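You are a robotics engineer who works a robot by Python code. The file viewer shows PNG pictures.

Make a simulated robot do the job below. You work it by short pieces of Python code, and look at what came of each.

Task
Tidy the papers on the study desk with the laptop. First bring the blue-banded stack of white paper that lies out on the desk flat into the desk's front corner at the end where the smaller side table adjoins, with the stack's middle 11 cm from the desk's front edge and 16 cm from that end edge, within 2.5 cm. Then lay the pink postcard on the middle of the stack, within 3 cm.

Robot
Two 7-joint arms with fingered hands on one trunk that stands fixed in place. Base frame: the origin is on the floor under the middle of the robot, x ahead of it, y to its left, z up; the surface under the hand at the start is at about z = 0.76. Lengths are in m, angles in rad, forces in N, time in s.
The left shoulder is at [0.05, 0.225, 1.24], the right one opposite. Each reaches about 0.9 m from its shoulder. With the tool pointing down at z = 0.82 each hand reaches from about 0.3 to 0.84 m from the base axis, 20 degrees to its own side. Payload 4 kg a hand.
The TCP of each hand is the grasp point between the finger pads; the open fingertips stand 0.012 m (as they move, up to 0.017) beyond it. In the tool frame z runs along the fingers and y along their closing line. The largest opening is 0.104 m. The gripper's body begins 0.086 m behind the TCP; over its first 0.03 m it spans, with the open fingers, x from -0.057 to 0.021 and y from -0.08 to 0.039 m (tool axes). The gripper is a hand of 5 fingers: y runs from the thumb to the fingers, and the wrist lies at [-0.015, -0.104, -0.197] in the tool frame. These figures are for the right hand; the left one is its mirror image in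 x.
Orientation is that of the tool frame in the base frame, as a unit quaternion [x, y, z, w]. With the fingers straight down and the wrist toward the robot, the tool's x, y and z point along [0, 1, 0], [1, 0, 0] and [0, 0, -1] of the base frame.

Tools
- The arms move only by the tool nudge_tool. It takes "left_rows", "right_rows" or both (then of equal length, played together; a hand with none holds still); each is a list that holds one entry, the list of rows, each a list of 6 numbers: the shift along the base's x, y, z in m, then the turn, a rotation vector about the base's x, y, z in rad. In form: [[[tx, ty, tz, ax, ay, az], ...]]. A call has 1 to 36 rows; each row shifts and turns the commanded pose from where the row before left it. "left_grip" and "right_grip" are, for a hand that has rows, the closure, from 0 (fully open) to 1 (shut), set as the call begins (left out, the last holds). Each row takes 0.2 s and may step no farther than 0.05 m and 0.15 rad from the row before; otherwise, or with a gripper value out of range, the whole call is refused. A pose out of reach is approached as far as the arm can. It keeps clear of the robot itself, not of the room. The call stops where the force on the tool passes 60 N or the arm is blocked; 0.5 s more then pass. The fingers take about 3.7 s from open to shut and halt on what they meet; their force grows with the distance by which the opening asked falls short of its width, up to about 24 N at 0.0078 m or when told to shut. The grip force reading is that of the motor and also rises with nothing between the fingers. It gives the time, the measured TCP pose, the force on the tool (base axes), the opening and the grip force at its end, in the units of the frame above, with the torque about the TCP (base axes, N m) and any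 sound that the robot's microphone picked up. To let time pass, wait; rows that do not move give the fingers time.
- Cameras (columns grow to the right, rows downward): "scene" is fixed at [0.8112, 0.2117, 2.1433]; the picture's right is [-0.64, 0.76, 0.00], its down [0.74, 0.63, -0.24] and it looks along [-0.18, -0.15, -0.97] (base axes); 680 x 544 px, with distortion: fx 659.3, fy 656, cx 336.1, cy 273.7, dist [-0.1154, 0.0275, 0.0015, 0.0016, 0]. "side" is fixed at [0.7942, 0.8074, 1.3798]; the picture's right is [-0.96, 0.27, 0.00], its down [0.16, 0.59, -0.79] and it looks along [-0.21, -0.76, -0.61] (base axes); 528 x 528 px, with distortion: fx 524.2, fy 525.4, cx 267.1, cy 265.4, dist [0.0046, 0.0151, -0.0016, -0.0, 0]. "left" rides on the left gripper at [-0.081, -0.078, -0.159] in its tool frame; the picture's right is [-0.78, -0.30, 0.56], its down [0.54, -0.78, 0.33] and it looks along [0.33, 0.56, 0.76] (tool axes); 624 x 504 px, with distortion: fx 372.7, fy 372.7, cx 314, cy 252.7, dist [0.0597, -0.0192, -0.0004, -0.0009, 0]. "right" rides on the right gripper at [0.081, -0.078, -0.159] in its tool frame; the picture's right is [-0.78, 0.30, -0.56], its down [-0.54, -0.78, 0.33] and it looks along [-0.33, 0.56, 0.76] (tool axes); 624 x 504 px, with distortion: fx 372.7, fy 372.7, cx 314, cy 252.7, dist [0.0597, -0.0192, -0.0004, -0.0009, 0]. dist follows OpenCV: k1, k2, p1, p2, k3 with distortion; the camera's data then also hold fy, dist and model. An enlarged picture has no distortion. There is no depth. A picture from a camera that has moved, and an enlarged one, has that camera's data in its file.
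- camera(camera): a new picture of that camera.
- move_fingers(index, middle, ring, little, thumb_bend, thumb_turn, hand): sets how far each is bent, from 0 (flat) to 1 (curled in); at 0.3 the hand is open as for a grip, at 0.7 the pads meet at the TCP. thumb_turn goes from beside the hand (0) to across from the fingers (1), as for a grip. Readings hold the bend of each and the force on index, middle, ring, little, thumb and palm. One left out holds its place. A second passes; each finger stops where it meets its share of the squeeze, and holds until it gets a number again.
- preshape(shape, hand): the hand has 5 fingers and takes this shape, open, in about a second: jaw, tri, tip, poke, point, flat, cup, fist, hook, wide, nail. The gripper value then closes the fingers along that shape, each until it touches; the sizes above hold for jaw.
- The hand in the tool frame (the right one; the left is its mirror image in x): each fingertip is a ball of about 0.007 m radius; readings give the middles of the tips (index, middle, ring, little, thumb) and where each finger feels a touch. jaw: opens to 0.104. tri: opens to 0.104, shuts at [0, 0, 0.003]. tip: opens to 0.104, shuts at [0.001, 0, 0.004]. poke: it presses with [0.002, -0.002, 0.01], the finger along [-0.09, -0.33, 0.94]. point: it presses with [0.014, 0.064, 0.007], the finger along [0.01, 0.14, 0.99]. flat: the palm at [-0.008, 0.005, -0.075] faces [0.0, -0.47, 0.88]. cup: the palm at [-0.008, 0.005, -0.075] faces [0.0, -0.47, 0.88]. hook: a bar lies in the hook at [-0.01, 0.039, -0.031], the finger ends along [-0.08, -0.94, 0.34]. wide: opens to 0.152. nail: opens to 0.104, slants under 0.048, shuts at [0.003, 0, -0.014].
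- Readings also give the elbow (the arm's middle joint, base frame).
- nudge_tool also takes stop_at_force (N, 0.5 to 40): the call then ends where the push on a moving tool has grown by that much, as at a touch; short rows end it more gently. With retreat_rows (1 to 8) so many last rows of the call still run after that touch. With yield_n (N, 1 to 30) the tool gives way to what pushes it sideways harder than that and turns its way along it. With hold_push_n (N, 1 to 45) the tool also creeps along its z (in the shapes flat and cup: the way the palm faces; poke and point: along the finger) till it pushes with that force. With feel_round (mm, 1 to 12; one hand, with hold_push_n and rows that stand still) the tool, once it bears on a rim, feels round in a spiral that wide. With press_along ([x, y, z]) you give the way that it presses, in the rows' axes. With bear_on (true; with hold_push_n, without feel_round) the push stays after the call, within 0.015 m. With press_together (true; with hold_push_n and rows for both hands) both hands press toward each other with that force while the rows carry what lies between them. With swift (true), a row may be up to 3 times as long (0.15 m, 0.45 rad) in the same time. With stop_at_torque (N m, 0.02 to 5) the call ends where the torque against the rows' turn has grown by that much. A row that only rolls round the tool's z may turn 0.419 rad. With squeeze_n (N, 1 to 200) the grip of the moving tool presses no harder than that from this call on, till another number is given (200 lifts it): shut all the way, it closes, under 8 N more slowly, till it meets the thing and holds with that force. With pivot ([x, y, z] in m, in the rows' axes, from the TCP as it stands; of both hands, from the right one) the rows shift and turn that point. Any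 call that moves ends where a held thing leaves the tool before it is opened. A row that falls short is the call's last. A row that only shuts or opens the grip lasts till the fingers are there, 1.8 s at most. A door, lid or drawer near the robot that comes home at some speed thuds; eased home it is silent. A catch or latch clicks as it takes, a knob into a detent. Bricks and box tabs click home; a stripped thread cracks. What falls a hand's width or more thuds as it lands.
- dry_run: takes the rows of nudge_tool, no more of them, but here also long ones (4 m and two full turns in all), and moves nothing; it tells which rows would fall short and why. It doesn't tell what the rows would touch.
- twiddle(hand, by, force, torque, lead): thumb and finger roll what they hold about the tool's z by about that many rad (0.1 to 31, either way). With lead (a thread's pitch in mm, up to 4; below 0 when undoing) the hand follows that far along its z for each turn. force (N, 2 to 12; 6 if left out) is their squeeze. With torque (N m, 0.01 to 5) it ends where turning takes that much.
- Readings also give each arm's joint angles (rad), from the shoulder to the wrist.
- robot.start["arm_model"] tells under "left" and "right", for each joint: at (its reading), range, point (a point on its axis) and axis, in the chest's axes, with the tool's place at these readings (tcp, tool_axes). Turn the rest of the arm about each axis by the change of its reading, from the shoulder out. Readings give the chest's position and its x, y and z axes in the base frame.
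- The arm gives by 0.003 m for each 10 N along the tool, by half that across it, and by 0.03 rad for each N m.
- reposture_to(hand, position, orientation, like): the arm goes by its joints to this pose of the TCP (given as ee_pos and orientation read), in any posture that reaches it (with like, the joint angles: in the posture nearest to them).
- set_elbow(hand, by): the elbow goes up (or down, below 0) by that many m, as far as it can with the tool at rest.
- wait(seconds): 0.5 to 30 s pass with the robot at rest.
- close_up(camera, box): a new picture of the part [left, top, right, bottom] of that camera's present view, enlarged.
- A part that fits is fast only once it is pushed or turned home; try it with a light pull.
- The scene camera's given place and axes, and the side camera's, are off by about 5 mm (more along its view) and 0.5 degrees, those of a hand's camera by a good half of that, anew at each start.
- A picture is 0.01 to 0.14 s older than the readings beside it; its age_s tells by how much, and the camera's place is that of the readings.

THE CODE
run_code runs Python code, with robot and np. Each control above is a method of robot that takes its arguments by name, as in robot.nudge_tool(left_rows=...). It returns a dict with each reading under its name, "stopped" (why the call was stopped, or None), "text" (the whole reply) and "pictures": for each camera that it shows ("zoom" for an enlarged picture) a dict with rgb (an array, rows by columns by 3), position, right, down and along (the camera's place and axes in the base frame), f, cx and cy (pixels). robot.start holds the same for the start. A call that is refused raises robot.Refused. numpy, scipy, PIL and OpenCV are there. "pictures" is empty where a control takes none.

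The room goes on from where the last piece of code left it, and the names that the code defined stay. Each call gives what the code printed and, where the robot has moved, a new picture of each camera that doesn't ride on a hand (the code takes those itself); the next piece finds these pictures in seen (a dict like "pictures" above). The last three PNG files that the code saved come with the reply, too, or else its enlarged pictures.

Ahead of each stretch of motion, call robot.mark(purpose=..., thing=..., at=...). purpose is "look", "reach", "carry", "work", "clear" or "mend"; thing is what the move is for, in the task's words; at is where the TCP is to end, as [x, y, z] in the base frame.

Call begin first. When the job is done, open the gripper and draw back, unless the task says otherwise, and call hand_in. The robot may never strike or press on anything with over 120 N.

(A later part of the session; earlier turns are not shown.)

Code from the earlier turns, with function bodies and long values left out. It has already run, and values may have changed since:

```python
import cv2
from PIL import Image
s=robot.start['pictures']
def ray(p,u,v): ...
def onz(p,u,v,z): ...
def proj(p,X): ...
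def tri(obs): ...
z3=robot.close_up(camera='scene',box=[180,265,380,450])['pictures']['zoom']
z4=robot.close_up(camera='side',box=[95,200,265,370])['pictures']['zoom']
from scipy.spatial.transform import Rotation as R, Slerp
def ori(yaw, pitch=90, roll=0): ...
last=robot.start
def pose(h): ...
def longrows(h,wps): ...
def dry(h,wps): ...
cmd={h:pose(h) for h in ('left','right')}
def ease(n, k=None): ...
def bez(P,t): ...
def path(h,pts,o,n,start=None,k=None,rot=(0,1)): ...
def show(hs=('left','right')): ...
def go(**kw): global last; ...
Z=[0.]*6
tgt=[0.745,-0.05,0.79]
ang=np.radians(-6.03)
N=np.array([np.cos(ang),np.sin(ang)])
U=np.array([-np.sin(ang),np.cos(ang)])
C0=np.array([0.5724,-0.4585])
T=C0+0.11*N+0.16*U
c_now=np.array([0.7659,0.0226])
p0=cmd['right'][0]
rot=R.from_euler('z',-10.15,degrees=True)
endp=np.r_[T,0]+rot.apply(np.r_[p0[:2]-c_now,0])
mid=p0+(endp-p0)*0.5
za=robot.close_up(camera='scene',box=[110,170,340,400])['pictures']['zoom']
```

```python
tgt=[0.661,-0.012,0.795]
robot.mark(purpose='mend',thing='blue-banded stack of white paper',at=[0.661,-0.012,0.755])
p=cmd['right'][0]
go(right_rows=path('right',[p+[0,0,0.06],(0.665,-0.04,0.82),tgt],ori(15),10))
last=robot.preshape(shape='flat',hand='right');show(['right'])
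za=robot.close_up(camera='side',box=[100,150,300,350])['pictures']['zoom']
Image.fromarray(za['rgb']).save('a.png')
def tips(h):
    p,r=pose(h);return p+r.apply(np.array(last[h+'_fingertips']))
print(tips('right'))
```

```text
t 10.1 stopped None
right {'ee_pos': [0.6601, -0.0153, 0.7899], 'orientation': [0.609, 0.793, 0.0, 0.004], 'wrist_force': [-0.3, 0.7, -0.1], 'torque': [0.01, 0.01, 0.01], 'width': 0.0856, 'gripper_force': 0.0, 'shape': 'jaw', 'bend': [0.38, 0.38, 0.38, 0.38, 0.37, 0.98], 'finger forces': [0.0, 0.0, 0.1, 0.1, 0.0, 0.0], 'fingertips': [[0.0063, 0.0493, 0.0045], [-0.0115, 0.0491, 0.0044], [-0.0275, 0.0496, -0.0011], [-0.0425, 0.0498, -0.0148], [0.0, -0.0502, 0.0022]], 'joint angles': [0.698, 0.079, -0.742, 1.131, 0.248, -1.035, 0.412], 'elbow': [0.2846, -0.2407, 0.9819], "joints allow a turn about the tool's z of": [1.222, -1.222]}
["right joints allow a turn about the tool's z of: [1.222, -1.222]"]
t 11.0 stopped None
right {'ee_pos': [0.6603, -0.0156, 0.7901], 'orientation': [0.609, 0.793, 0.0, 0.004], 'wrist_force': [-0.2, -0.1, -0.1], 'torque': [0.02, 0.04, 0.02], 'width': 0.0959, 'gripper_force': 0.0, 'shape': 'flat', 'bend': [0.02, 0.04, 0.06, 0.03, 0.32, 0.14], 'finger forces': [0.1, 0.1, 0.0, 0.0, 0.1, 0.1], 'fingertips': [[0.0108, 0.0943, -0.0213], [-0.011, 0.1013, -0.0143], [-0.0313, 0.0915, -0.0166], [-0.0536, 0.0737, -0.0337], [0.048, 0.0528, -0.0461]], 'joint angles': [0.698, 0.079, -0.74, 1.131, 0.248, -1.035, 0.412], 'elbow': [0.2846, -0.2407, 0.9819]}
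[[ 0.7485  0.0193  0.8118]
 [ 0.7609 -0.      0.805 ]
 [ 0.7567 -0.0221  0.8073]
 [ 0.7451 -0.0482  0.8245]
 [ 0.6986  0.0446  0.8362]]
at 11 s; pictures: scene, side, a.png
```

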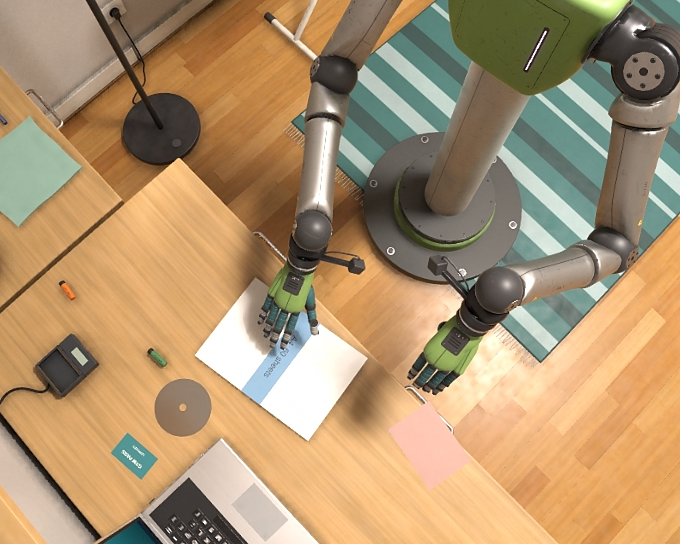

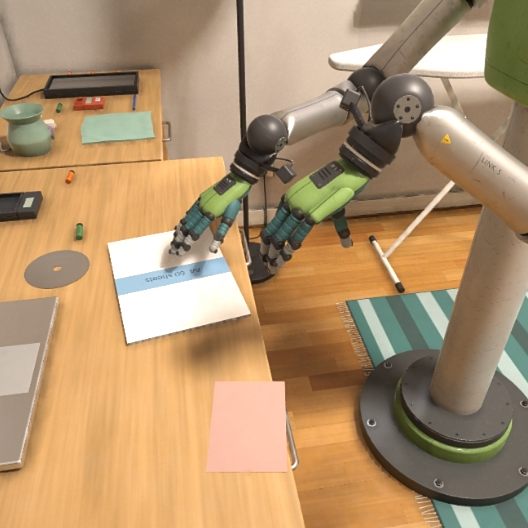

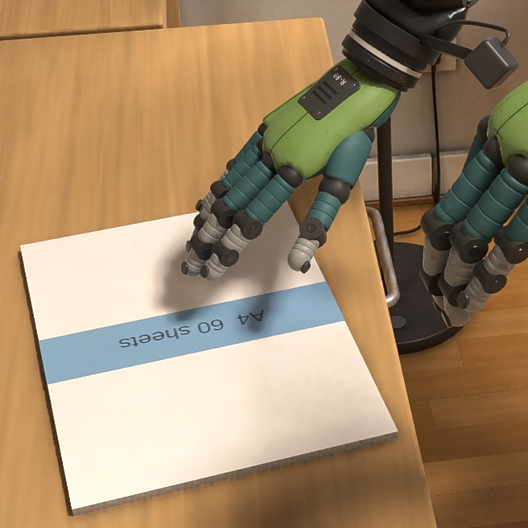

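```python
o=ori(15,70)
ft=np.array(last['right_fingertips'])
w=o.apply(ft)
tgt=np.array([0.772,0.006,0])-w[1];tgt[2]=0.7655+0.007+0.005-w[:,2].min()
print(tgt,tgt+w)
robot.mark(purpose='reach',thing='blue-banded stack of white paper',at=list(map(float,tgt-[0,0,0.008])))
go(right_rows=path('right',[tgt],o,6))
print(tips('right'))
go(right_rows=[Z]*6,hold_push_n=10)
print(tips('right'))
za=robot.close_up(camera='side',box=[100,170,280,350])['pictures']['zoom']
Image.fromarray(za['rgb']).save('a.png')
```

```text
[ 0.6819 -0.0067  0.7306] [[ 0.7577  0.0247  0.7829]
 [ 0.772   0.006   0.7787]
 [ 0.7676 -0.0162  0.7775]
 [ 0.7516 -0.0436  0.7875]
 [ 0.7022  0.0484  0.792 ]]
t 12.7 stopped None
right {'ee_pos': [0.6809, -0.0073, 0.7288], 'orientation': [0.596, 0.784, 0.137, 0.102], 'wrist_force': [0.1, -0.6, -0.3], 'torque': [0.02, 0.01, -0.02], 'width': 0.0959, 'gripper_force': 0.0, 'shape': 'flat', 'bend': [0.0, 0.0, 0.01, 0.03, 0.7, 0.0], 'finger forces': [0.1, 0.0, 0.0, 0.1, 0.0, 0.0], 'fingertips': [[0.0117, 0.0959, -0.0252], [-0.0109, 0.1053, -0.0197], [-0.0328, 0.0969, -0.0238], [-0.0544, 0.0734, -0.031], [0.0396, 0.0568, -0.0471]], 'joint angles': [0.56, 0.056, -0.73, 0.986, -0.113, -0.494, 0.63], 'elbow': [0.253, -0.2284, 0.9519], "joints allow a turn about the tool's z of": [0.349, -0.524]}
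["right joints allow a turn about the tool's z of: [0.349, -0.524]"]
[[ 0.7566  0.0257  0.7849]
 [ 0.773   0.0068  0.7828]
 [ 0.7699 -0.0168  0.7837]
 [ 0.7521 -0.0442  0.7825]
 [ 0.7066  0.0407  0.7924]]
t 14.3 stopped None
right {'ee_pos': [0.6788, -0.0079, 0.7136], 'orientation': [0.597, 0.782, 0.146, 0.109], 'wrist_force': [-1.0, -0.9, 4.5], 'mean force': [-0.59, -0.03, 2.52], 'torque': [0.07, -0.51, -0.03], 'width': 0.0, 'gripper_force': 0.1, 'shape': 'flat', 'bend': [0.0, 0.0, 0.0, 0.0, 0.7, 0.0], 'finger forces': [1.7, 2.2, 1.2, 0.1, 0.0, 0.0], 'fingertips': [[0.012, 0.0961, -0.0262], [-0.0097, 0.1076, -0.0216], [-0.0326, 0.0979, -0.025], [-0.0549, 0.0751, -0.0349], [0.0396, 0.0568, -0.0471]], 'touch': [[0.0117, 0.0952, -0.0195], [-0.0096, 0.1055, -0.0157], [-0.0332, 0.0974, -0.0203], None, None], 'joint angles': [0.538, 0.026, -0.691, 0.929, -0.206, -0.424, 0.668], 'elbow': [0.2434, -0.2206, 0.9495], "joints allow a turn about the tool's z of": [0.349, -0.524]}
["right joints allow a turn about the tool's z of: [0.349, -0.524]"]
[[ 0.7532  0.0247  0.7725]
 [ 0.7709  0.007   0.7723]
 [ 0.767  -0.0178  0.7719]
 [ 0.7489 -0.0458  0.7729]
 [ 0.7033  0.0396  0.7781]]
at 14 s; pictures: scene, side, a.png
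```

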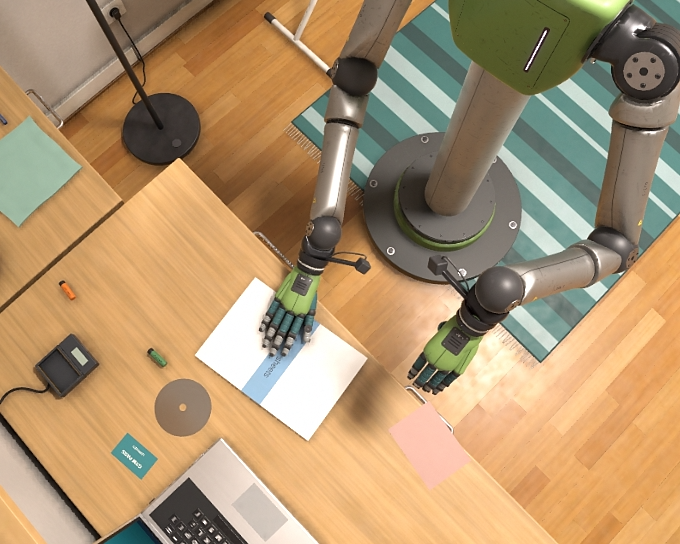

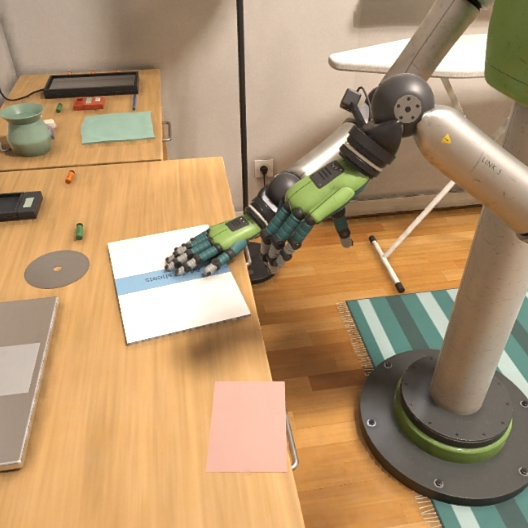

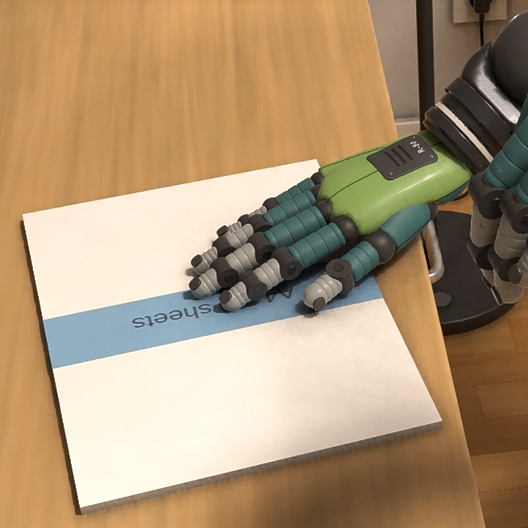

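```python
p0=cmd['right'][0]
endp=np.r_[T,0]+rot.apply(np.r_[p0[:2]-c_now,0]);endp[2]=p0[2]
dry('right',[(endp,rot*cmd['right'][1])])
robot.mark(purpose='carry',thing='blue-banded stack of white paper',at=list(map(float,endp)))
mid=p0+(endp-p0)*0.26
go(right_rows=[Z]*3+path('right',[mid],R.from_euler('z',-4,degrees=True)*cmd['right'][1],9),hold_push_n=10)
print(tips('right'))
za=robot.close_up(camera='scene',box=[140,220,350,430])['pictures']['zoom']
Image.fromarray(za['rgb']).save('a.png')
```

```text
every row is in reach
right fingertips at the last pose, as now bent (base frame): [[0.687, -0.306, 0.766], [0.701, -0.327, 0.765], [0.693, -0.351, 0.766], [0.67, -0.375, 0.767], [0.64, -0.282, 0.772]]
t 17.2 stopped None
right {'ee_pos': [0.6613, -0.0871, 0.711], 'orientation': [0.615, 0.766, 0.146, 0.12], 'wrist_force': [0.4, 3.6, 9.6], 'torque': [-0.07, -0.78, 0.27], 'width': 0.0959, 'gripper_force': 0.1, 'shape': 'flat', 'bend': [0.0, 0.0, 0.0, 0.0, 0.7, 0.0], 'finger forces': [2.9, 5.4, 1.8, 0.0, 0.0, 0.0], 'fingertips': [[0.0126, 0.0958, -0.0239], [-0.0117, 0.1063, -0.0202], [-0.0328, 0.0972, -0.0238], [-0.0551, 0.0763, -0.036], [0.0396, 0.0568, -0.0471]], 'touch': [[0.0124, 0.0945, -0.0202], [-0.0113, 0.105, -0.0142], [-0.0336, 0.095, -0.0188], None, None], 'joint angles': [0.435, 0.192, -0.653, 1.127, -0.145, -0.447, 0.648], 'elbow': [0.207, -0.2796, 0.9343], "joints allow a turn about the tool's z of": [0.524, -0.524]}
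["right joints allow a turn about the tool's z of: [0.524, -0.524]"]
[[ 0.7368 -0.0573  0.7687]
 [ 0.7528 -0.0786  0.7692]
 [ 0.7478 -0.1014  0.7693]
 [ 0.7293 -0.1283  0.773 ]
 [ 0.6872 -0.0406  0.7756]]
at 17 s; pictures: scene, side, a.png
```

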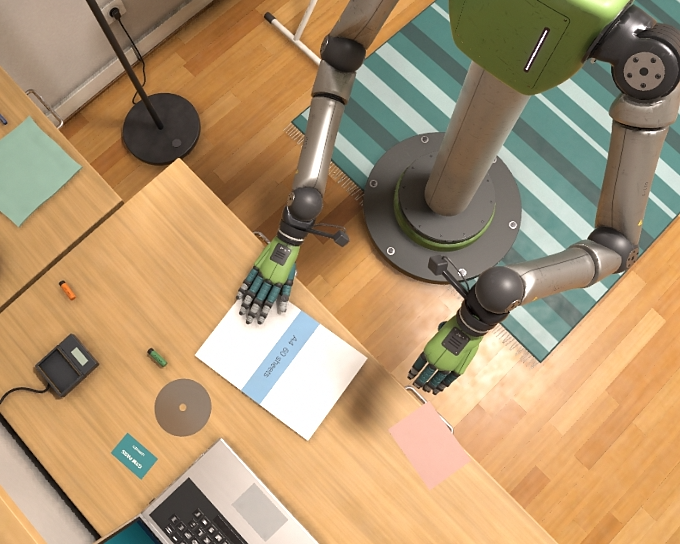

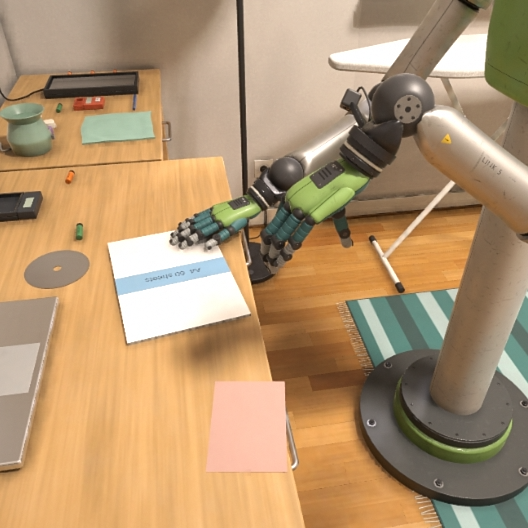

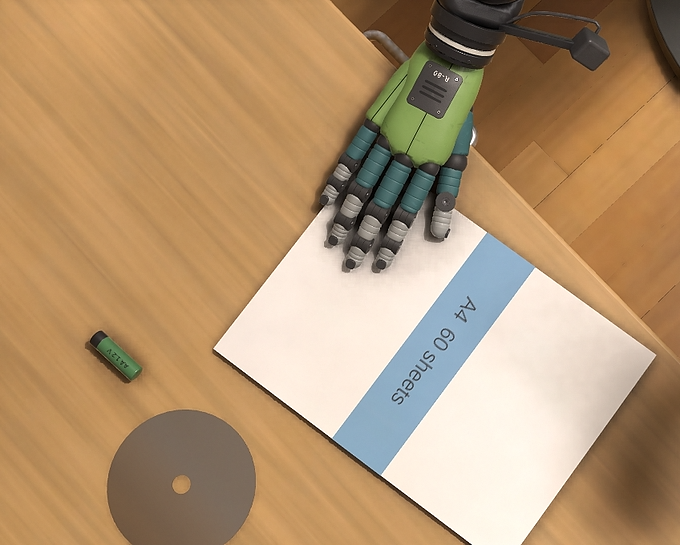

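```python
z3b=robot.close_up(camera='scene',box=[180,265,380,450])['pictures']['zoom']
z4b=robot.close_up(camera='side',box=[95,200,265,370])['pictures']['zoom']
def sh(a,b,box):
    l,t,r,bt=box
    A=cv2.cvtColor(a['rgb'][t:bt,l:r],cv2.COLOR_RGB2GRAY).astype(np.float32);B=cv2.cvtColor(b['rgb'][t:bt,l:r],cv2.COLOR_RGB2GRAY).astype(np.float32)
    return cv2.phaseCorrelate(A,B,cv2.createHanningWindow(A.shape[::-1],cv2.CV_32F))
print(sh(z3,z3b,(390,480,454,544)),sh(z3,z3b,(60,232,124,296)),sh(z4,z4b,(68,413,132,477)),sh(z4,z4b,(450,320,514,384)))
print(last['text'])
dry('right',[((0.66,0.0,0.80),ori(15,70)),((0.68,0.2,0.715),ori(15,70))])
dry('right',[((0.66,0.0,0.80),ori(15,70)),((0.72,0.185,0.77),ori(25,65))])
dry('left',[((0.752,0.19,0.80),ori(4)),((0.752,0.19,0.77),ori(4)),((0.73,0.0,0.77),ori(-6)),((0.72,-0.08,0.77),ori(-6)),((0.715,-0.15,0.77),ori(-6))])
```

```text
((-0.5222316237450428, -1.1633858798221723), 1.0423685954883695) ((-0.44079806645282105, -0.9917516809446312), 0.9942619800567627) ((0.30256737641867204, -0.9649891429624446), 1.0128121552988887) ((-0.008216678711107761, -0.9584378022078397), 0.8603040473535657)
t: 17.2
left_ee_pos: [0.5847, 0.2548, 0.954]
left_orientation: [0.692, 0.722, 0.0, 0.0]
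left_wrist_force: [0.2, 0.3, 0.3]
left_torque: [0.0, 0.02, 0.01]
left_width: 0.1039
left_gripper_force: 0.1
left_shape: jaw
left_bend: [0.3, 0.3, 0.3, 0.3, 0.3, 0.97]
left_finger forces: [0.0, 0.0, 0.1, 0.0, 0.0, 0.0]
left_fingertips: [[-0.0056, 0.0581, 0.0032], [0.0113, 0.0585, 0.0036], [0.0282, 0.0596, -0.0002], [0.0426, 0.0581, -0.0192], [0.0003, -0.0591, 0.0021]]
left_joint angles: [0.538, 0.506, -0.326, 1.845, 0.414, -1.571, 0.445]
left_elbow: [0.2266, 0.3878, 0.9847]
right_ee_pos: [0.6613, -0.0871, 0.711]
right_orientation: [0.615, 0.766, 0.146, 0.12]
right_wrist_force: [0.4, 3.6, 9.6]
right_torque: [-0.07, -0.78, 0.27]
right_width: 0.0959
right_gripper_force: 0.1
right_shape: flat
right_bend: [0.0, 0.0, 0.0, 0.0, 0.7, 0.0]
right_finger forces: [2.9, 5.4, 1.8, 0.0, 0.0, 0.0]
right_fingertips: [[0.0126, 0.0958, -0.0239], [-0.0117, 0.1063, -0.0202], [-0.0328, 0.0972, -0.0238], [-0.0551, 0.0763, -0.036], [0.0396, 0.0568, -0.0471]]
right_touch: [[0.0124, 0.0945, -0.0202], [-0.0113, 0.105, -0.0142], [-0.0336, 0.095, -0.0188], -, -]
right_joint angles: [0.435, 0.192, -0.653, 1.127, -0.145, -0.447, 0.648]
right_elbow: [0.207, -0.2796, 0.9343]
right joints allow a turn about the tool's z of: [0.524, -0.524]
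chest position: [-0.0003, -0.0006, 1.2396]
chest axes: [[1.0, 0.0, 0.0005], [0.0, 1.0, -0.0002], [-0.0005, 0.0002, 1.0]]
right hand would fall short: row 2 (row 2: the arm would meet the robot's body; short by 0.06 m and 0.0 rad; no clear posture reaches the last pose from here)
right fingertips at the last pose, as now bent (base frame): [[0.756, 0.228, 0.762], [0.772, 0.208, 0.761], [0.767, 0.184, 0.762], [0.75, 0.157, 0.766], [0.706, 0.244, 0.771]]
right hand would fall short: row 2 (row 2: the arm would meet the robot's body; short by 0.029 m and 0.035 rad; no clear posture reaches the last pose from here)
right fingertips at the last pose, as now bent (base frame): [[0.785, 0.224, 0.824], [0.804, 0.207, 0.824], [0.804, 0.183, 0.824], [0.791, 0.153, 0.826], [0.732, 0.231, 0.83]]
left hand would fall short: row 4, 5 (row 4: joint 4 at its end (1 is at the shoulder); short by 0.031 m and 0.0 rad; no clear posture reaches the last pose from here)
left fingertips at the last pose, as now bent (base frame): [[0.774, -0.163, 0.766], [0.777, -0.146, 0.765], [0.78, -0.129, 0.769], [0.778, -0.114, 0.788], [0.658, -0.145, 0.767]]
at 17 s; pictures: scene, side, 035_zoom.png, 036_zoom.png
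```

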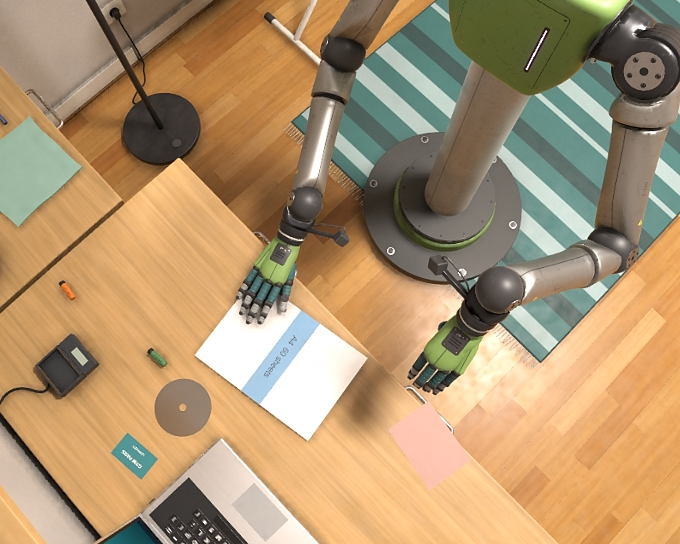

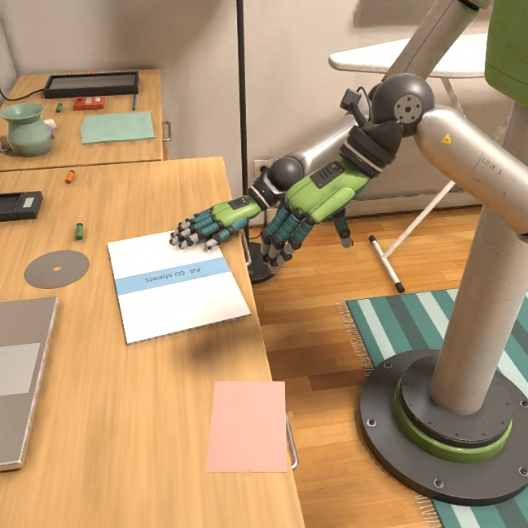

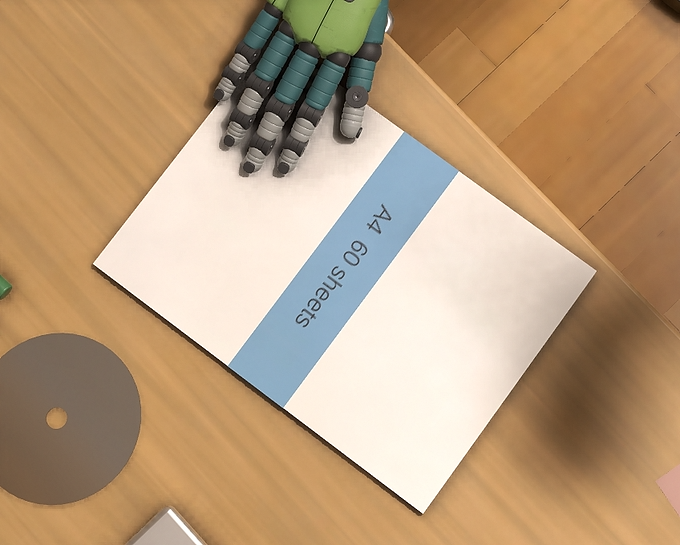

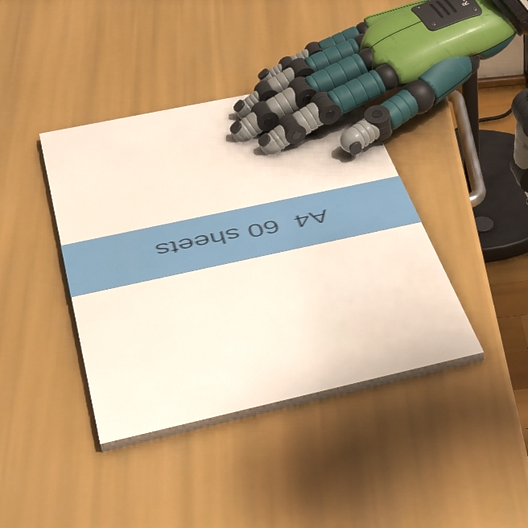

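```python
print('lamp',onz(s['scene'],160,127,0.03), tri([(s['scene'],160,127),(s['side'],247,260)]))
Rpark=((0.42,-0.42,0.95),ori(0,80))
def dry2(wps,pre=True):
    pl,rl=pose('left')
    L=longrows('left',wps)
    if pre:
        Rr=longrows('right',[(pose('right')[0]+[0,0,0.08],pose('right')[1]),Rpark])
        L=[Z,Z]+L;Rr=Rr+[Z]*(len(L)-2)
        t=robot.dry_run(left_rows=[L],right_rows=[Rr])['text']
    else: t=robot.dry_run(left_rows=[L])['text']
    return ' | '.join(l for l in t.split('\n') if 'fingertips' not in l)
ftL=np.array([[0.0117,0.0959,-0.0252],[-0.0109,0.1053,-0.0197],[-0.0328,0.0969,-0.0238],[-0.055,0.075,-0.035],[0.0396,0.0568,-0.0471]])*[-1,1,1]
for yaw,pitch in [(-42,68),(-55,85),(-65,85),(-74,85)]:
    o=ori(yaw,pitch);q=np.array([0.725,-0.157,0.768])-o.apply(ftL[0])
    print('push',yaw,pitch,q,dry2([((0.65,0.15,0.8),o),(q,o)]))
for yaw in (-30,-40,-50,-60):
  for pitch in (35,45,55):
    o=ori(yaw,pitch);a=np.radians(yaw);q=np.array([0.697-0.075*np.cos(a),-0.311-0.075*np.sin(a),0.79])
    print('lay',yaw,pitch,q,dry2([((0.6,0.1,0.85),o),(q,o)]))
```

```text
lamp [ 0.4071 -0.9471  0.03  ] (array([ 0.4026, -0.9527,  0.0195]), [0.0025, 0.0025])
push -42 68 [ 0.6738 -0.0951  0.7087] every row is in reach
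push -55 85 [ 0.681  -0.0738  0.7345] left hand would fall short: row 4 (row 4: joint 4 at its end (1 is at the shoulder); short by 0.008 m and 0.0 rad; no clear posture reaches the last pose from here)
push -65 85 [ 0.6962 -0.0675  0.7345] left hand would fall short: row 4 (row 4: joint 4 at its end (1 is at the shoulder); short by 0.059 m and 0.0 rad; no clear posture reaches the last pose from here)
push -74 85 [ 0.7105 -0.0641  0.7345] left hand would fall short: row 4 (row 4: joint 4 at its end (1 is at the shoulder); short by 0.111 m and 0.0 rad; no clear posture reaches the last pose from here)
lay -30 35 [ 0.632  -0.2735  0.79  ] left hand would fall short: row 4 (row 4: the arm would meet the robot's body; short by 0.036 m and 0.0 rad; no clear posture reaches the last pose from here)
lay -30 45 [ 0.632  -0.2735  0.79  ] left hand would fall short: row 4 (row 4: the arm would meet the robot's body; short by 0.022 m and 0.0 rad; no clear posture reaches the last pose from here)
lay -30 55 [ 0.632  -0.2735  0.79  ] left hand would fall short: row 4 (row 4: the arm would meet the robot's body; short by 0.012 m and 0.0 rad; no clear posture reaches the last pose from here)
lay -40 35 [ 0.6395 -0.2628  0.79  ] left hand would fall short: row 4 (row 4: the arm would meet the robot's body; short by 0.032 m and 0.0 rad; no clear posture reaches the last pose from here)
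lay -40 45 [ 0.6395 -0.2628  0.79  ] left hand would fall short: row 4 (row 4: the arm would meet the robot's body; short by 0.009 m and 0.0 rad; no clear posture reaches the last pose from here)
lay -40 55 [ 0.6395 -0.2628  0.79  ] every row is in reach
lay -50 35 [ 0.6488 -0.2535  0.79  ] left hand would fall short: row 4 (row 4: the arm is stretched; short by 0.034 m and 0.0 rad; no clear posture reaches the last pose from here)
lay -50 45 [ 0.6488 -0.2535  0.79  ] left hand would fall short: row 4 (row 4: the arm would meet the robot's body; short by 0.009 m and 0.0 rad; no clear posture reaches the last pose from here)
lay -50 55 [ 0.6488 -0.2535  0.79  ] every row is in reach
lay -60 35 [ 0.6595 -0.246   0.79  ] left hand would fall short: row 4 (row 4: the arm is stretched; short by 0.067 m and 0.0 rad; no clear posture reaches the last pose from here)
lay -60 45 [ 0.6595 -0.246   0.79  ] left hand would fall short: row 4 (row 4: the arm is stretched; short by 0.041 m and 0.0 rad; no clear posture reaches the last pose from here)
lay -60 55 [ 0.6595 -0.246   0.79  ] left hand would fall short: row 4 (row 4: the arm would meet the robot's body; short by 0.029 m and 0.0 rad; no clear posture reaches the last pose from here)
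at 17 s; pictures: scene, side
```

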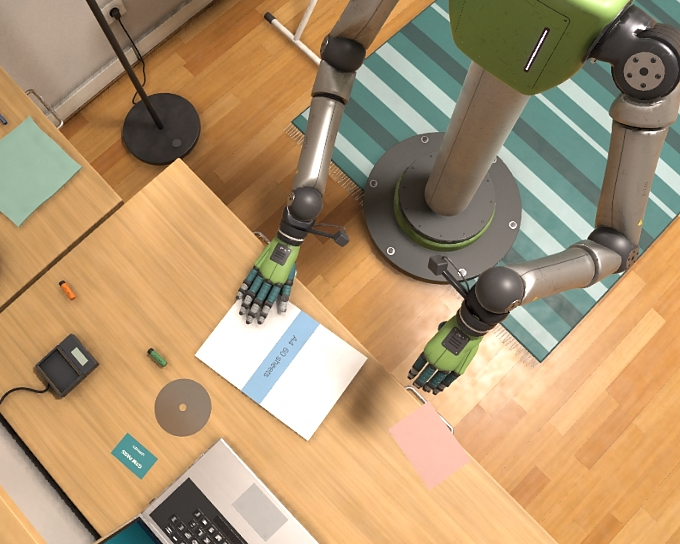

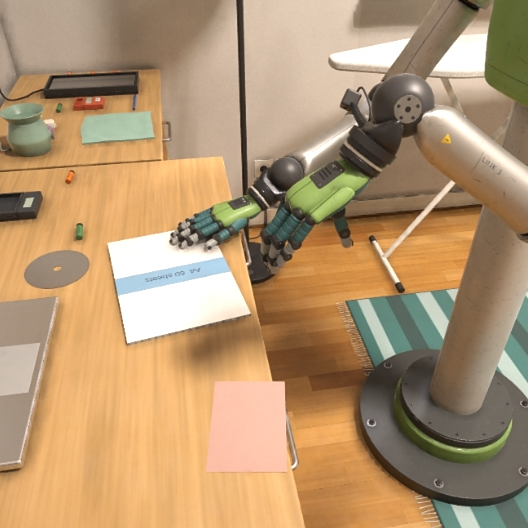

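```python
def push_pose(c,th,e,lean,gap,h,ft):
    # c: stack middle, th: direction of its short edge (deg); index at e along the trailing edge; tips level at height h
    a=np.radians(th);ex=np.array([np.cos(a),np.sin(a),0]);ey=np.array([-np.sin(a),np.cos(a),0]);up=np.array([0,0,1.])
    I,Tb=np.array(ft[0]),np.array(ft[4])
    d=(I-Tb)/np.linalg.norm(I-Tb);zz=np.array([0,0,1.]);zz=zz-d*(zz@d);zz/=np.linalg.norm(zz)
    l=np.radians(lean);zb=-up*np.cos(l)-ey*np.sin(l)
    o=R.from_matrix(np.c_[np.cross(ex,zb),ex,zb]@np.c_[np.cross(d,zz),d,zz].T)
    P=np.r_[c,h]+ex*e+ey*(0.1485+0.007+gap)
    return P-o.apply(I),o
c_b=np.array([0.7628,0.0218])
ftg=[[-0.007,0.074,-0.001],0,0,0,[0,-0.018,0.003]]
q,o=push_pose(c_b,4.1,0.065,8,0.015,0.80,ftg);print(q)
robot.mark(purpose='reach',thing='blue-banded stack of white paper',at=[float(q[0]),float(q[1]),0.768])
pr=cmd['right'][0]
go(left_rows=path('left',[(0.66,0.24,0.95),q+[-0.02,0.01,0.06],q],o,14),right_rows=path('right',[pr+[0,0,0.13],(0.55,-0.25,0.90),(0.43,-0.42,0.90)],ori(0,80),14))
last=robot.move_fingers(hand='left',index=0.22,middle=0.0,ring=0.0,little=0.0,thumb_bend=0.62);show(['left']);print(tips('left'))
za=robot.close_up(camera='side',box=[100,220,290,410])['pictures']['zoom']
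Image.fromarray(za['rgb']).save('a.png')
pl=robot.camera(camera='left')['pictures']['left'];Image.fromarray(pl['rgb']).save('b.png')
```

```text
[0.7412 0.1929 0.802 ]
Traceback (most recent call last):
  File "code14", line 16, in <module>
    go(left_rows=path('left',[(0.66,0.24,0.95),q+[-0.02,0.01,0.06],q],o,14),right_rows=path('right',[pr+[0,0,0.13],(0.55,-0.25,0.90),(0.43,-0.42,0.90)],ori(0,80),14))
                                                                                       ~~~~^^^^^^^^^^^^^^^^^^^^^^^^^^^^^^^^^^^^^^^^^^^^^^^^^^^^^^^^^^^^^^^^^^^^^^^^^^
  File "code6", line 18, in path
    a=np.array(rows);assert np.linalg.norm(a[:,:3],axis=1).max()<0.05 and np.linalg.norm(a[:,3:],axis=1).max()<0.15,(np.linalg.norm(a[:,:3],axis=1).max(),np.linalg.norm(a[:,3:],axis=1).max())
                            ^^^^^^^^^^^^^^^^^^^^^^^^^^^^^^^^^^^^^^^^^^^^^^^^^^^^^^^^^^^^^^^^^^^^^^^^^^^^^^^^^^^^^^^
AssertionError: (np.float64(0.054290891286647554), np.float64(0.027180030131232078))
at 17 s; pictures: none, as the robot has not moved
```

```python
def path(h,pts,o,n,start=None,k=None,rot=(0,1)):
    p0,r0=start or cmd[h]
    o=o if o is not None else r0
    ts=np.linspace(0,1,201);B=np.array([bez([p0]+list(pts),t) for t in ts]);L=np.r_[0,np.cumsum(np.linalg.norm(np.diff(B,axis=0),axis=1)+1e-9)];L/=L[-1]
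    dv=(o*r0.inv()).as_rotvec();rows=[];p,r=p0,r0
    for t in ease(n,k):
        q=bez([p0]+list(pts),np.interp(t,L,ts));u=np.clip((t-rot[0])/(rot[1]-rot[0]),0,1);rr=R.from_rotvec(dv*u)*r0
        rows.append(list(map(float,np.r_[q-p,(rr*r.inv()).as_rotvec()])));p,r=q,rr
    a=np.array(rows);assert np.linalg.norm(a[:,:3],axis=1).max()<0.05 and np.linalg.norm(a[:,3:],axis=1).max()<0.15,(np.linalg.norm(a[:,:3],axis=1).max(),np.linalg.norm(a[:,3:],axis=1).max())
    return rows
go(left_rows=path('left',[(0.66,0.24,0.95),q+[-0.02,0.01,0.06],q],o,15),right_rows=path('right',[pr+[0,0,0.13],(0.55,-0.25,0.90),(0.43,-0.42,0.90)],ori(0,80),15))
last=robot.move_fingers(hand='left',index=0.22,middle=0.0,ring=0.0,little=0.0,thumb_bend=0.62);show(['left']);print(tips('left'))
za=robot.close_up(camera='side',box=[100,220,290,410])['pictures']['zoom']
Image.fromarray(za['rgb']).save('a.png')
pl=robot.camera(camera='left')['pictures']['left'];Image.fromarray(pl['rgb']).save('b.png')
```

```text
t 20.7 stopped None
left {'ee_pos': [0.743, 0.1924, 0.8025], 'orientation': [0.654, 0.753, -0.063, 0.032], 'wrist_force': [0.3, -0.1, -0.7], 'torque': [0.0, -0.04, 0.01], 'width': 0.1037, 'gripper_force': 0.1, 'shape': 'jaw', 'bend': [0.3, 0.3, 0.3, 0.3, 0.3, 0.97], 'finger forces': [0.0, 0.0, 0.1, 0.1, 0.1, 0.0], 'fingertips': [[-0.0056, 0.0581, 0.0032], [0.0113, 0.0585, 0.0036], [0.0282, 0.0596, -0.0002], [0.0426, 0.0581, -0.0192], [0.0003, -0.0591, 0.0021]], 'joint angles': [0.826, 0.159, -0.414, 0.82, 0.312, -0.974, 0.396], 'elbow': [0.3123, 0.2724, 1.0186], "joints allow a turn about the tool's z of": [0.698, -0.873]}
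right {'ee_pos': [0.4263, -0.4235, 0.8941], 'orientation': [0.713, 0.697, 0.051, 0.05], 'wrist_force': [1.0, 0.1, -1.0], 'torque': [0.0, 0.01, -0.01], 'width': 0.0959, 'gripper_force': 0.0, 'shape': 'flat', 'bend': [0.0, 0.0, 0.0, 0.0, 0.7, 0.0], 'finger forces': [0.0, 0.0, 0.0, 0.0, 0.0, 0.0], 'fingertips': [[0.0126, 0.0958, -0.0239], [-0.0091, 0.107, -0.0197], [-0.0328, 0.0972, -0.0238], [-0.0551, 0.0763, -0.036], [0.0396, 0.0568, -0.0471]], 'joint angles': [-0.67, 1.213, 0.311, 2.14, 0.642, -0.733, 0.702], 'elbow': [-0.0069, -0.5537, 1.136], "joints allow a turn about the tool's z of": [1.396, -0.349]}
["left joints allow a turn about the tool's z of: [0.698, -0.873]", "right joints allow a turn about the tool's z of: [1.396, -0.349]"]
t 21.9 stopped None
left {'ee_pos': [0.7429, 0.1926, 0.8023], 'orientation': [0.654, 0.753, -0.063, 0.032], 'wrist_force': [-1.0, -0.4, -0.8], 'mean force': [-0.39, 0.19, -0.15], 'torque': [0.0, -0.01, -0.02], 'width': 0.0711, 'gripper_force': 0.1, 'shape': 'fingers', 'bend': [0.24, 0.08, 0.0, 0.04, 0.39, 1.0], 'finger forces': [0.1, 0.0, 0.0, 0.0, 0.1, 0.1], 'fingertips': [[-0.0068, 0.0671, -0.0003], [0.0093, 0.0957, -0.0111], [0.0332, 0.0964, -0.0223], [0.0522, 0.0732, -0.0322], [-0.0061, -0.0181, 0.0027]], 'joint angles': [0.826, 0.159, -0.414, 0.82, 0.312, -0.974, 0.396], 'elbow': [0.317, 0.2726, 1.0174]}
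[[0.8103 0.1951 0.7999]
 [0.8366 0.2163 0.807 ]
 [0.8343 0.2414 0.8149]
 [0.809  0.2582 0.8235]
 [0.7258 0.1838 0.8014]]
at 22 s; pictures: scene, side, a.png, b.png
```

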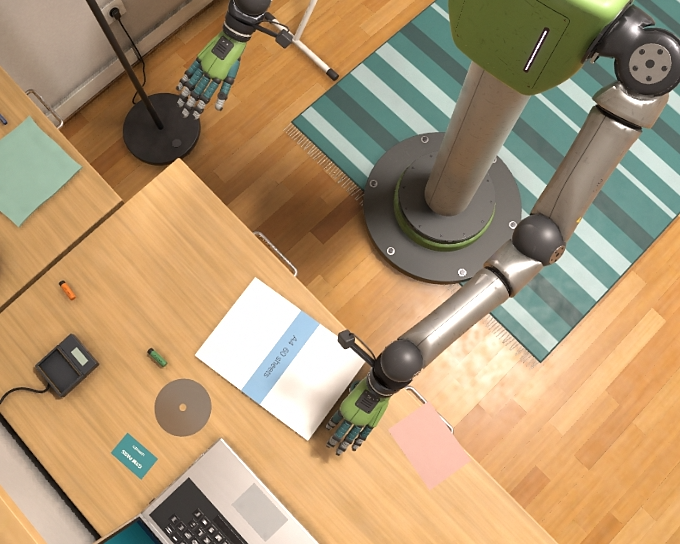

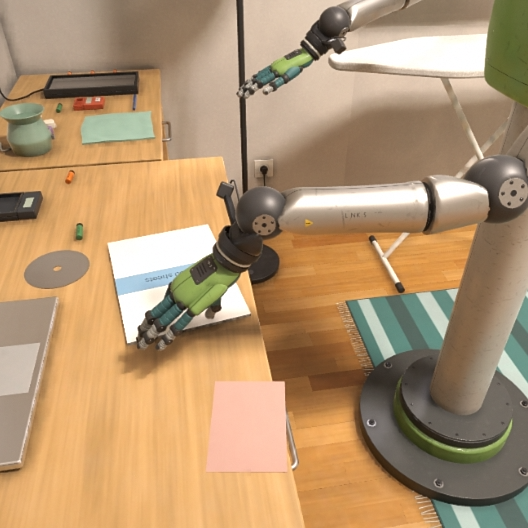

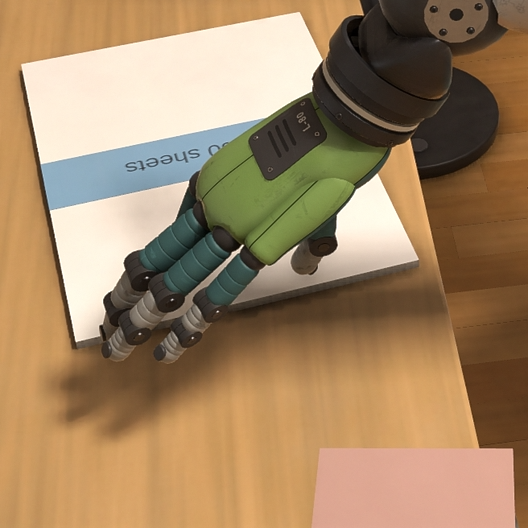

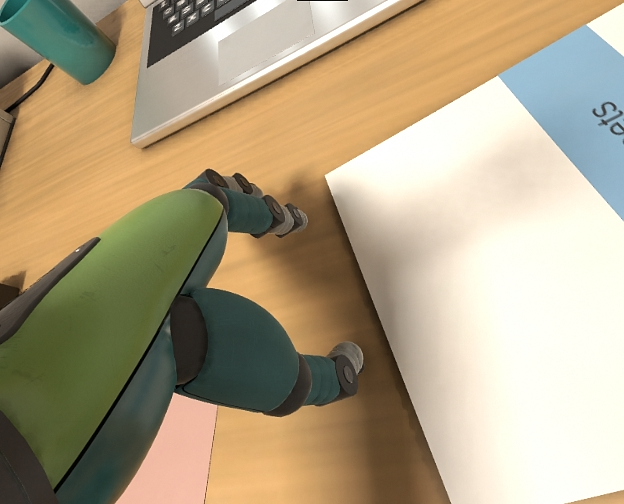

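```python
print(onz(pl,325,177,.7658),onz(pl,450,503,.7658))
print([proj(pl,t) for t in tips('left')[[0,4]]])
q,o=push_pose(c_b,4.1,0.063,8,0.011,0.772,last['left_fingertips']);print(q)
go(left_rows=path('left',[q],o,5));print(tips('left'))
pl=robot.camera(camera='left')['pictures']['left'];Image.fromarray(pl['rgb']).save('b.png')
```

```text
[0.8553 0.1771 0.7658] [0.655  0.1632 0.7658]
[array([291.6167, 216.8144]), array([340.584 , 347.5229])]
[0.7463 0.194  0.7732]
t 23.4 stopped None
left {'ee_pos': [0.7462, 0.1935, 0.7725], 'orientation': [0.675, 0.734, -0.063, 0.043], 'wrist_force': [0.4, -0.2, -1.1], 'torque': [0.02, 0.0, 0.02], 'width': 0.0725, 'gripper_force': 0.0, 'shape': 'fingers', 'bend': [0.24, 0.0, 0.0, 0.0, 0.66, 1.0], 'finger forces': [0.0, 0.0, 0.0, 0.1, 0.0, 0.1], 'fingertips': [[-0.007, 0.0662, -0.0001], [0.0112, 0.1057, -0.0196], [0.0332, 0.0968, -0.0246], [0.0543, 0.0788, -0.0393], [-0.0142, -0.0208, 0.0028]], 'joint angles': [0.843, 0.141, -0.405, 0.675, 0.382, -0.84, 0.274], 'elbow': [0.3227, 0.2681, 1.0217], "joints allow a turn about the tool's z of": [0.524, -0.698]}
["left joints allow a turn about the tool's z of: [0.524, -0.698]"]
[[0.8127 0.192  0.7714]
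 [0.851  0.216  0.7866]
 [0.8403 0.2378 0.7886]
 [0.8209 0.2593 0.8006]
 [0.7266 0.1774 0.7726]]
at 23 s; pictures: scene, side, b.png
```

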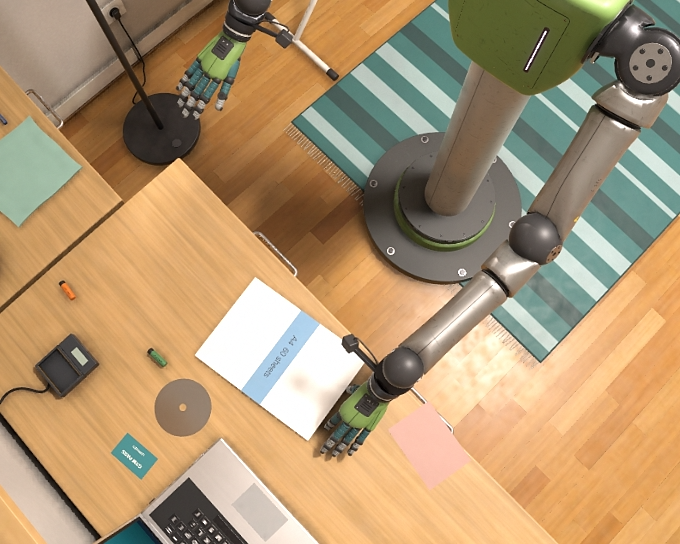

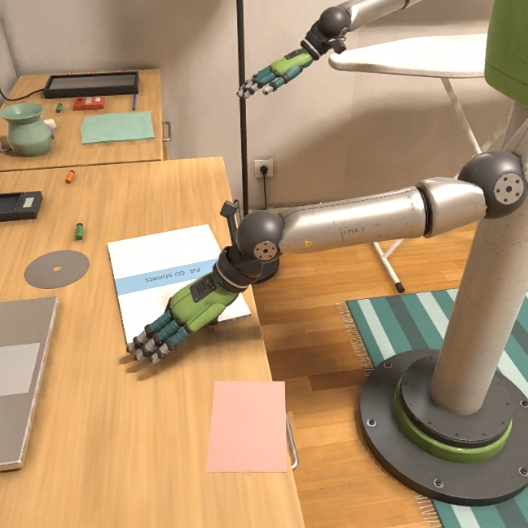

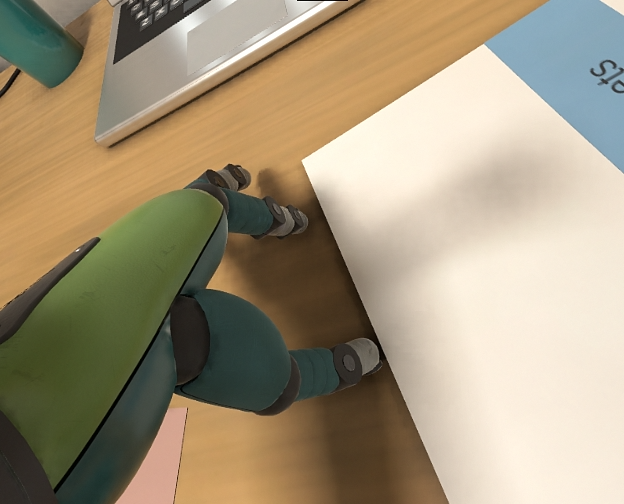

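```python
ft=np.array(last['left_fingertips'])
def rows_from(poses,start):
    p,r=start;rows=[]
    for q,o in poses:
        rows.append(list(map(float,np.r_[q-p,(o*r.inv()).as_rotvec()])));p,r=q,o
    return rows
def arc(c,th0,th1,L,delta,t):
    ss=(np.arange(100)+.5)/100*t;hd=np.radians(th0+(th1-th0)*ss-90-delta)
    return c+L*t*np.array([np.cos(hd).mean(),np.sin(hd).mean()]),th0+(th1-th0)*t
H=0.7675
q0,o0=push_pose(c_b,4.1,0.063,8,0.003,H,ft)
rows=path('left',[q0],o0,2)+[Z]
poses=[]
for t in ease(16):
    c,th=arc(c_b,4.1,-6.03,0.16,10.8,t);poses.append(push_pose(c,th,0.063,8+4*t,max(0,0.003-0.06*t),H,ft))
print(c,poses[-1][0],dry2([poses[7],poses[-1]],False))
Tb=T-[0.0026,0.0007]+0.002*N
for e in (0.045,0.035,0.025):
    print(e,dry2([poses[-1],push_pose(Tb,-6.03,e,18,0,H,ft)],False))
robot.mark(purpose='carry',thing='blue-banded stack of white paper',at=list(map(float,push_pose(Tb,-6.03,0.03,18,0,H,ft)[0])))
go(left_rows=rows+rows_from(poses,(q0,o0)),hold_push_n=2,press_along=[0,0,-1]);print(tips('left'))
za=robot.close_up(camera='scene',box=[130,190,340,400])['pictures']['zoom']
Image.fromarray(za['rgb']).save('a.png')
pl=robot.camera(camera='left')['pictures']['left'];Image.fromarray(pl['rgb']).save('b.png')
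```

```text
[ 0.7302 -0.1346] [0.7455 0.0328 0.7669] every row is in reach
0.045 left hand would fall short: row 2 (row 2: the arm is stretched; short by 0.035 m and 0.017 rad; no clear posture reaches the last pose from here)
0.035 every row is in reach
0.025 every row is in reach
t 27.7 stopped None
left {'ee_pos': [0.7486, 0.033, 0.7702], 'orientation': [0.768, 0.633, -0.081, 0.062], 'wrist_force': [0.4, 1.6, 3.4], 'torque': [-0.02, -0.18, 0.03], 'width': 0.0643, 'gripper_force': 1.8, 'shape': 'fingers', 'bend': [0.25, 0.0, 0.0, 0.0, 0.62, 1.0], 'finger forces': [2.7, 0.0, 0.0, 0.1, 0.9, 0.0], 'fingertips': [[-0.0081, 0.0651, 0.0003], [0.0112, 0.1057, -0.0196], [0.0332, 0.0968, -0.0246], [0.0544, 0.0761, -0.0371], [-0.0121, -0.0135, -0.0005]], 'touch': [[-0.0074, 0.0652, 0.0053], None, None, None, [-0.0174, -0.0168, 0.008]], 'joint angles': [1.012, -0.122, -0.408, 0.283, 0.52, -0.644, -0.021], 'elbow': [0.3524, 0.1753, 1.0731], "joints allow a turn about the tool's z of": [0.0, -0.349]}
["left joints allow a turn about the tool's z of: [0.0, -0.349]"]
[[0.811  0.0127 0.7711]
 [0.8553 0.0274 0.7863]
 [0.8509 0.0512 0.7869]
 [0.8351 0.078  0.7949]
 [0.7331 0.0241 0.7732]]
at 28 s; pictures: scene, side, a.png, b.png
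```

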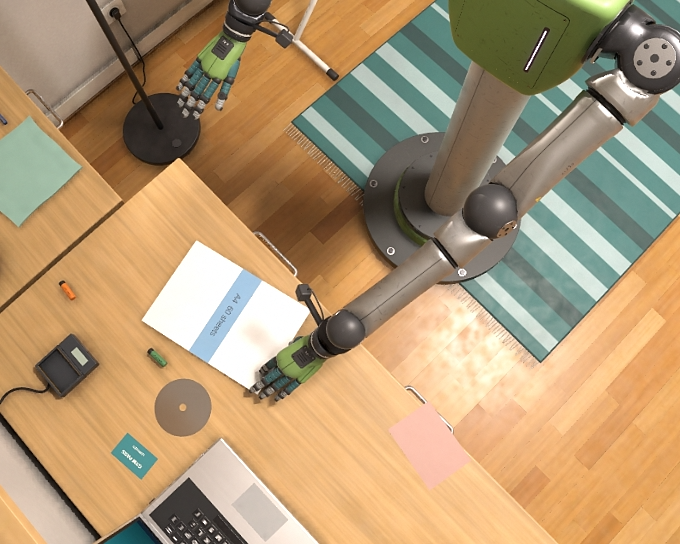

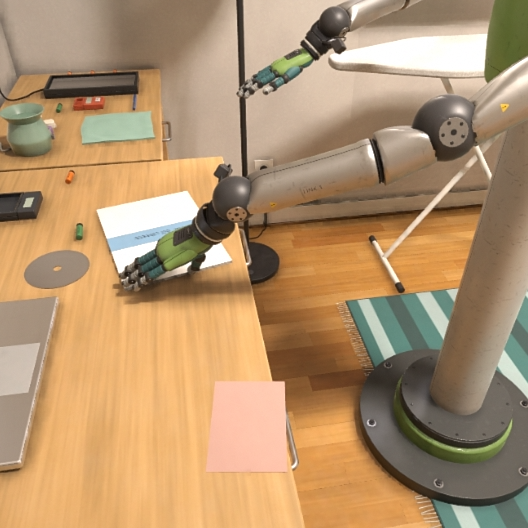

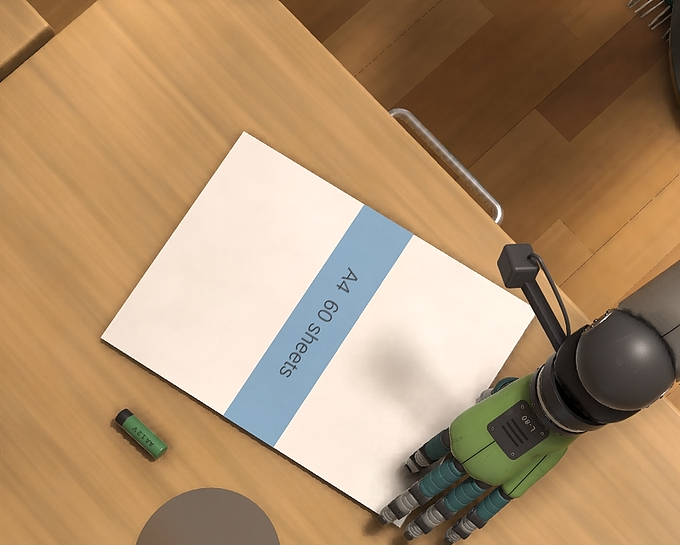

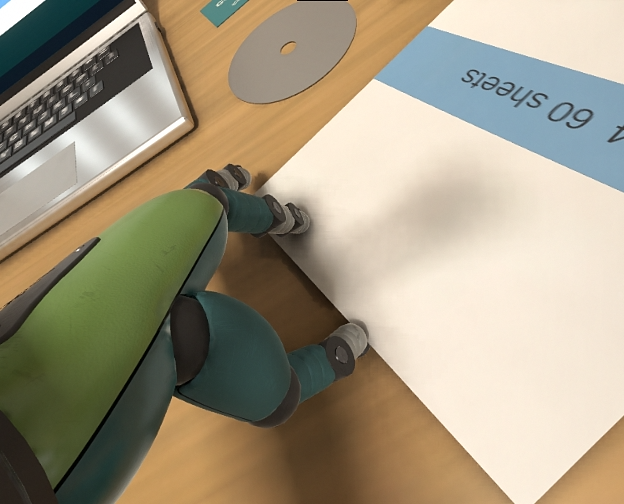

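```python
def stack_from(p,pts,z=.7658):
    # pts: dict index->pixel; 0 lead-near,1 lead-far,2 trail-far,3 trail-near
    M=np.array([[-.105,-.1485],[.105,-.1485],[.105,.1485],[-.105,.1485]])
    ks=list(pts);W=np.array([onz(p,*pts[k],z)[:2] for k in ks]);m=M[ks]
    a=m-m.mean(0);b=W-W.mean(0);th=np.arctan2((a[:,0]*b[:,1]-a[:,1]*b[:,0]).sum(),(a*b).sum())
    Rm=np.array([[np.cos(th),-np.sin(th)],[np.sin(th),np.cos(th)]]);c=W.mean(0)-Rm@m.mean(0)
    return c,np.degrees(th),np.abs(m@Rm.T+c-W).max(),M@Rm.T+c
c,th,e,W=stack_from(za,{0:(244,131),1:(101,338),3:(537,311)});print(c,th,e,W,(c-C0)@N,(c-C0)@U)
print(stack_from(pl,{2:(251,196),3:(535,506)}))
zb=robot.close_up(camera='side',box=[110,220,240,310])['pictures']['zoom']
Image.fromarray(zb['rgb']).save('a.png')
zc=robot.close_up(camera='left',box=[220,150,420,400])['pictures']['zoom']
Image.fromarray(zc['rgb']).save('b.png')
```

```text
[ 0.7751 -0.126 ] 8.456829811573929 0.0005114073771992356 [[ 0.6931 -0.2883]
 [ 0.9008 -0.2574]
 [ 0.8571  0.0364]
 [ 0.6494  0.0055]] 0.16667263821652337 0.35198666331850936
(array([ 0.7707, -0.1306]), np.float64(7.53288050364487), np.float64(0.002011028122288816), array([[ 0.686 , -0.2916],
       [ 0.8942, -0.264 ],
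       [ 0.8553,  0.0304],
       [ 0.6471,  0.0029]]))
at 28 s; pictures: a.png, b.png
```

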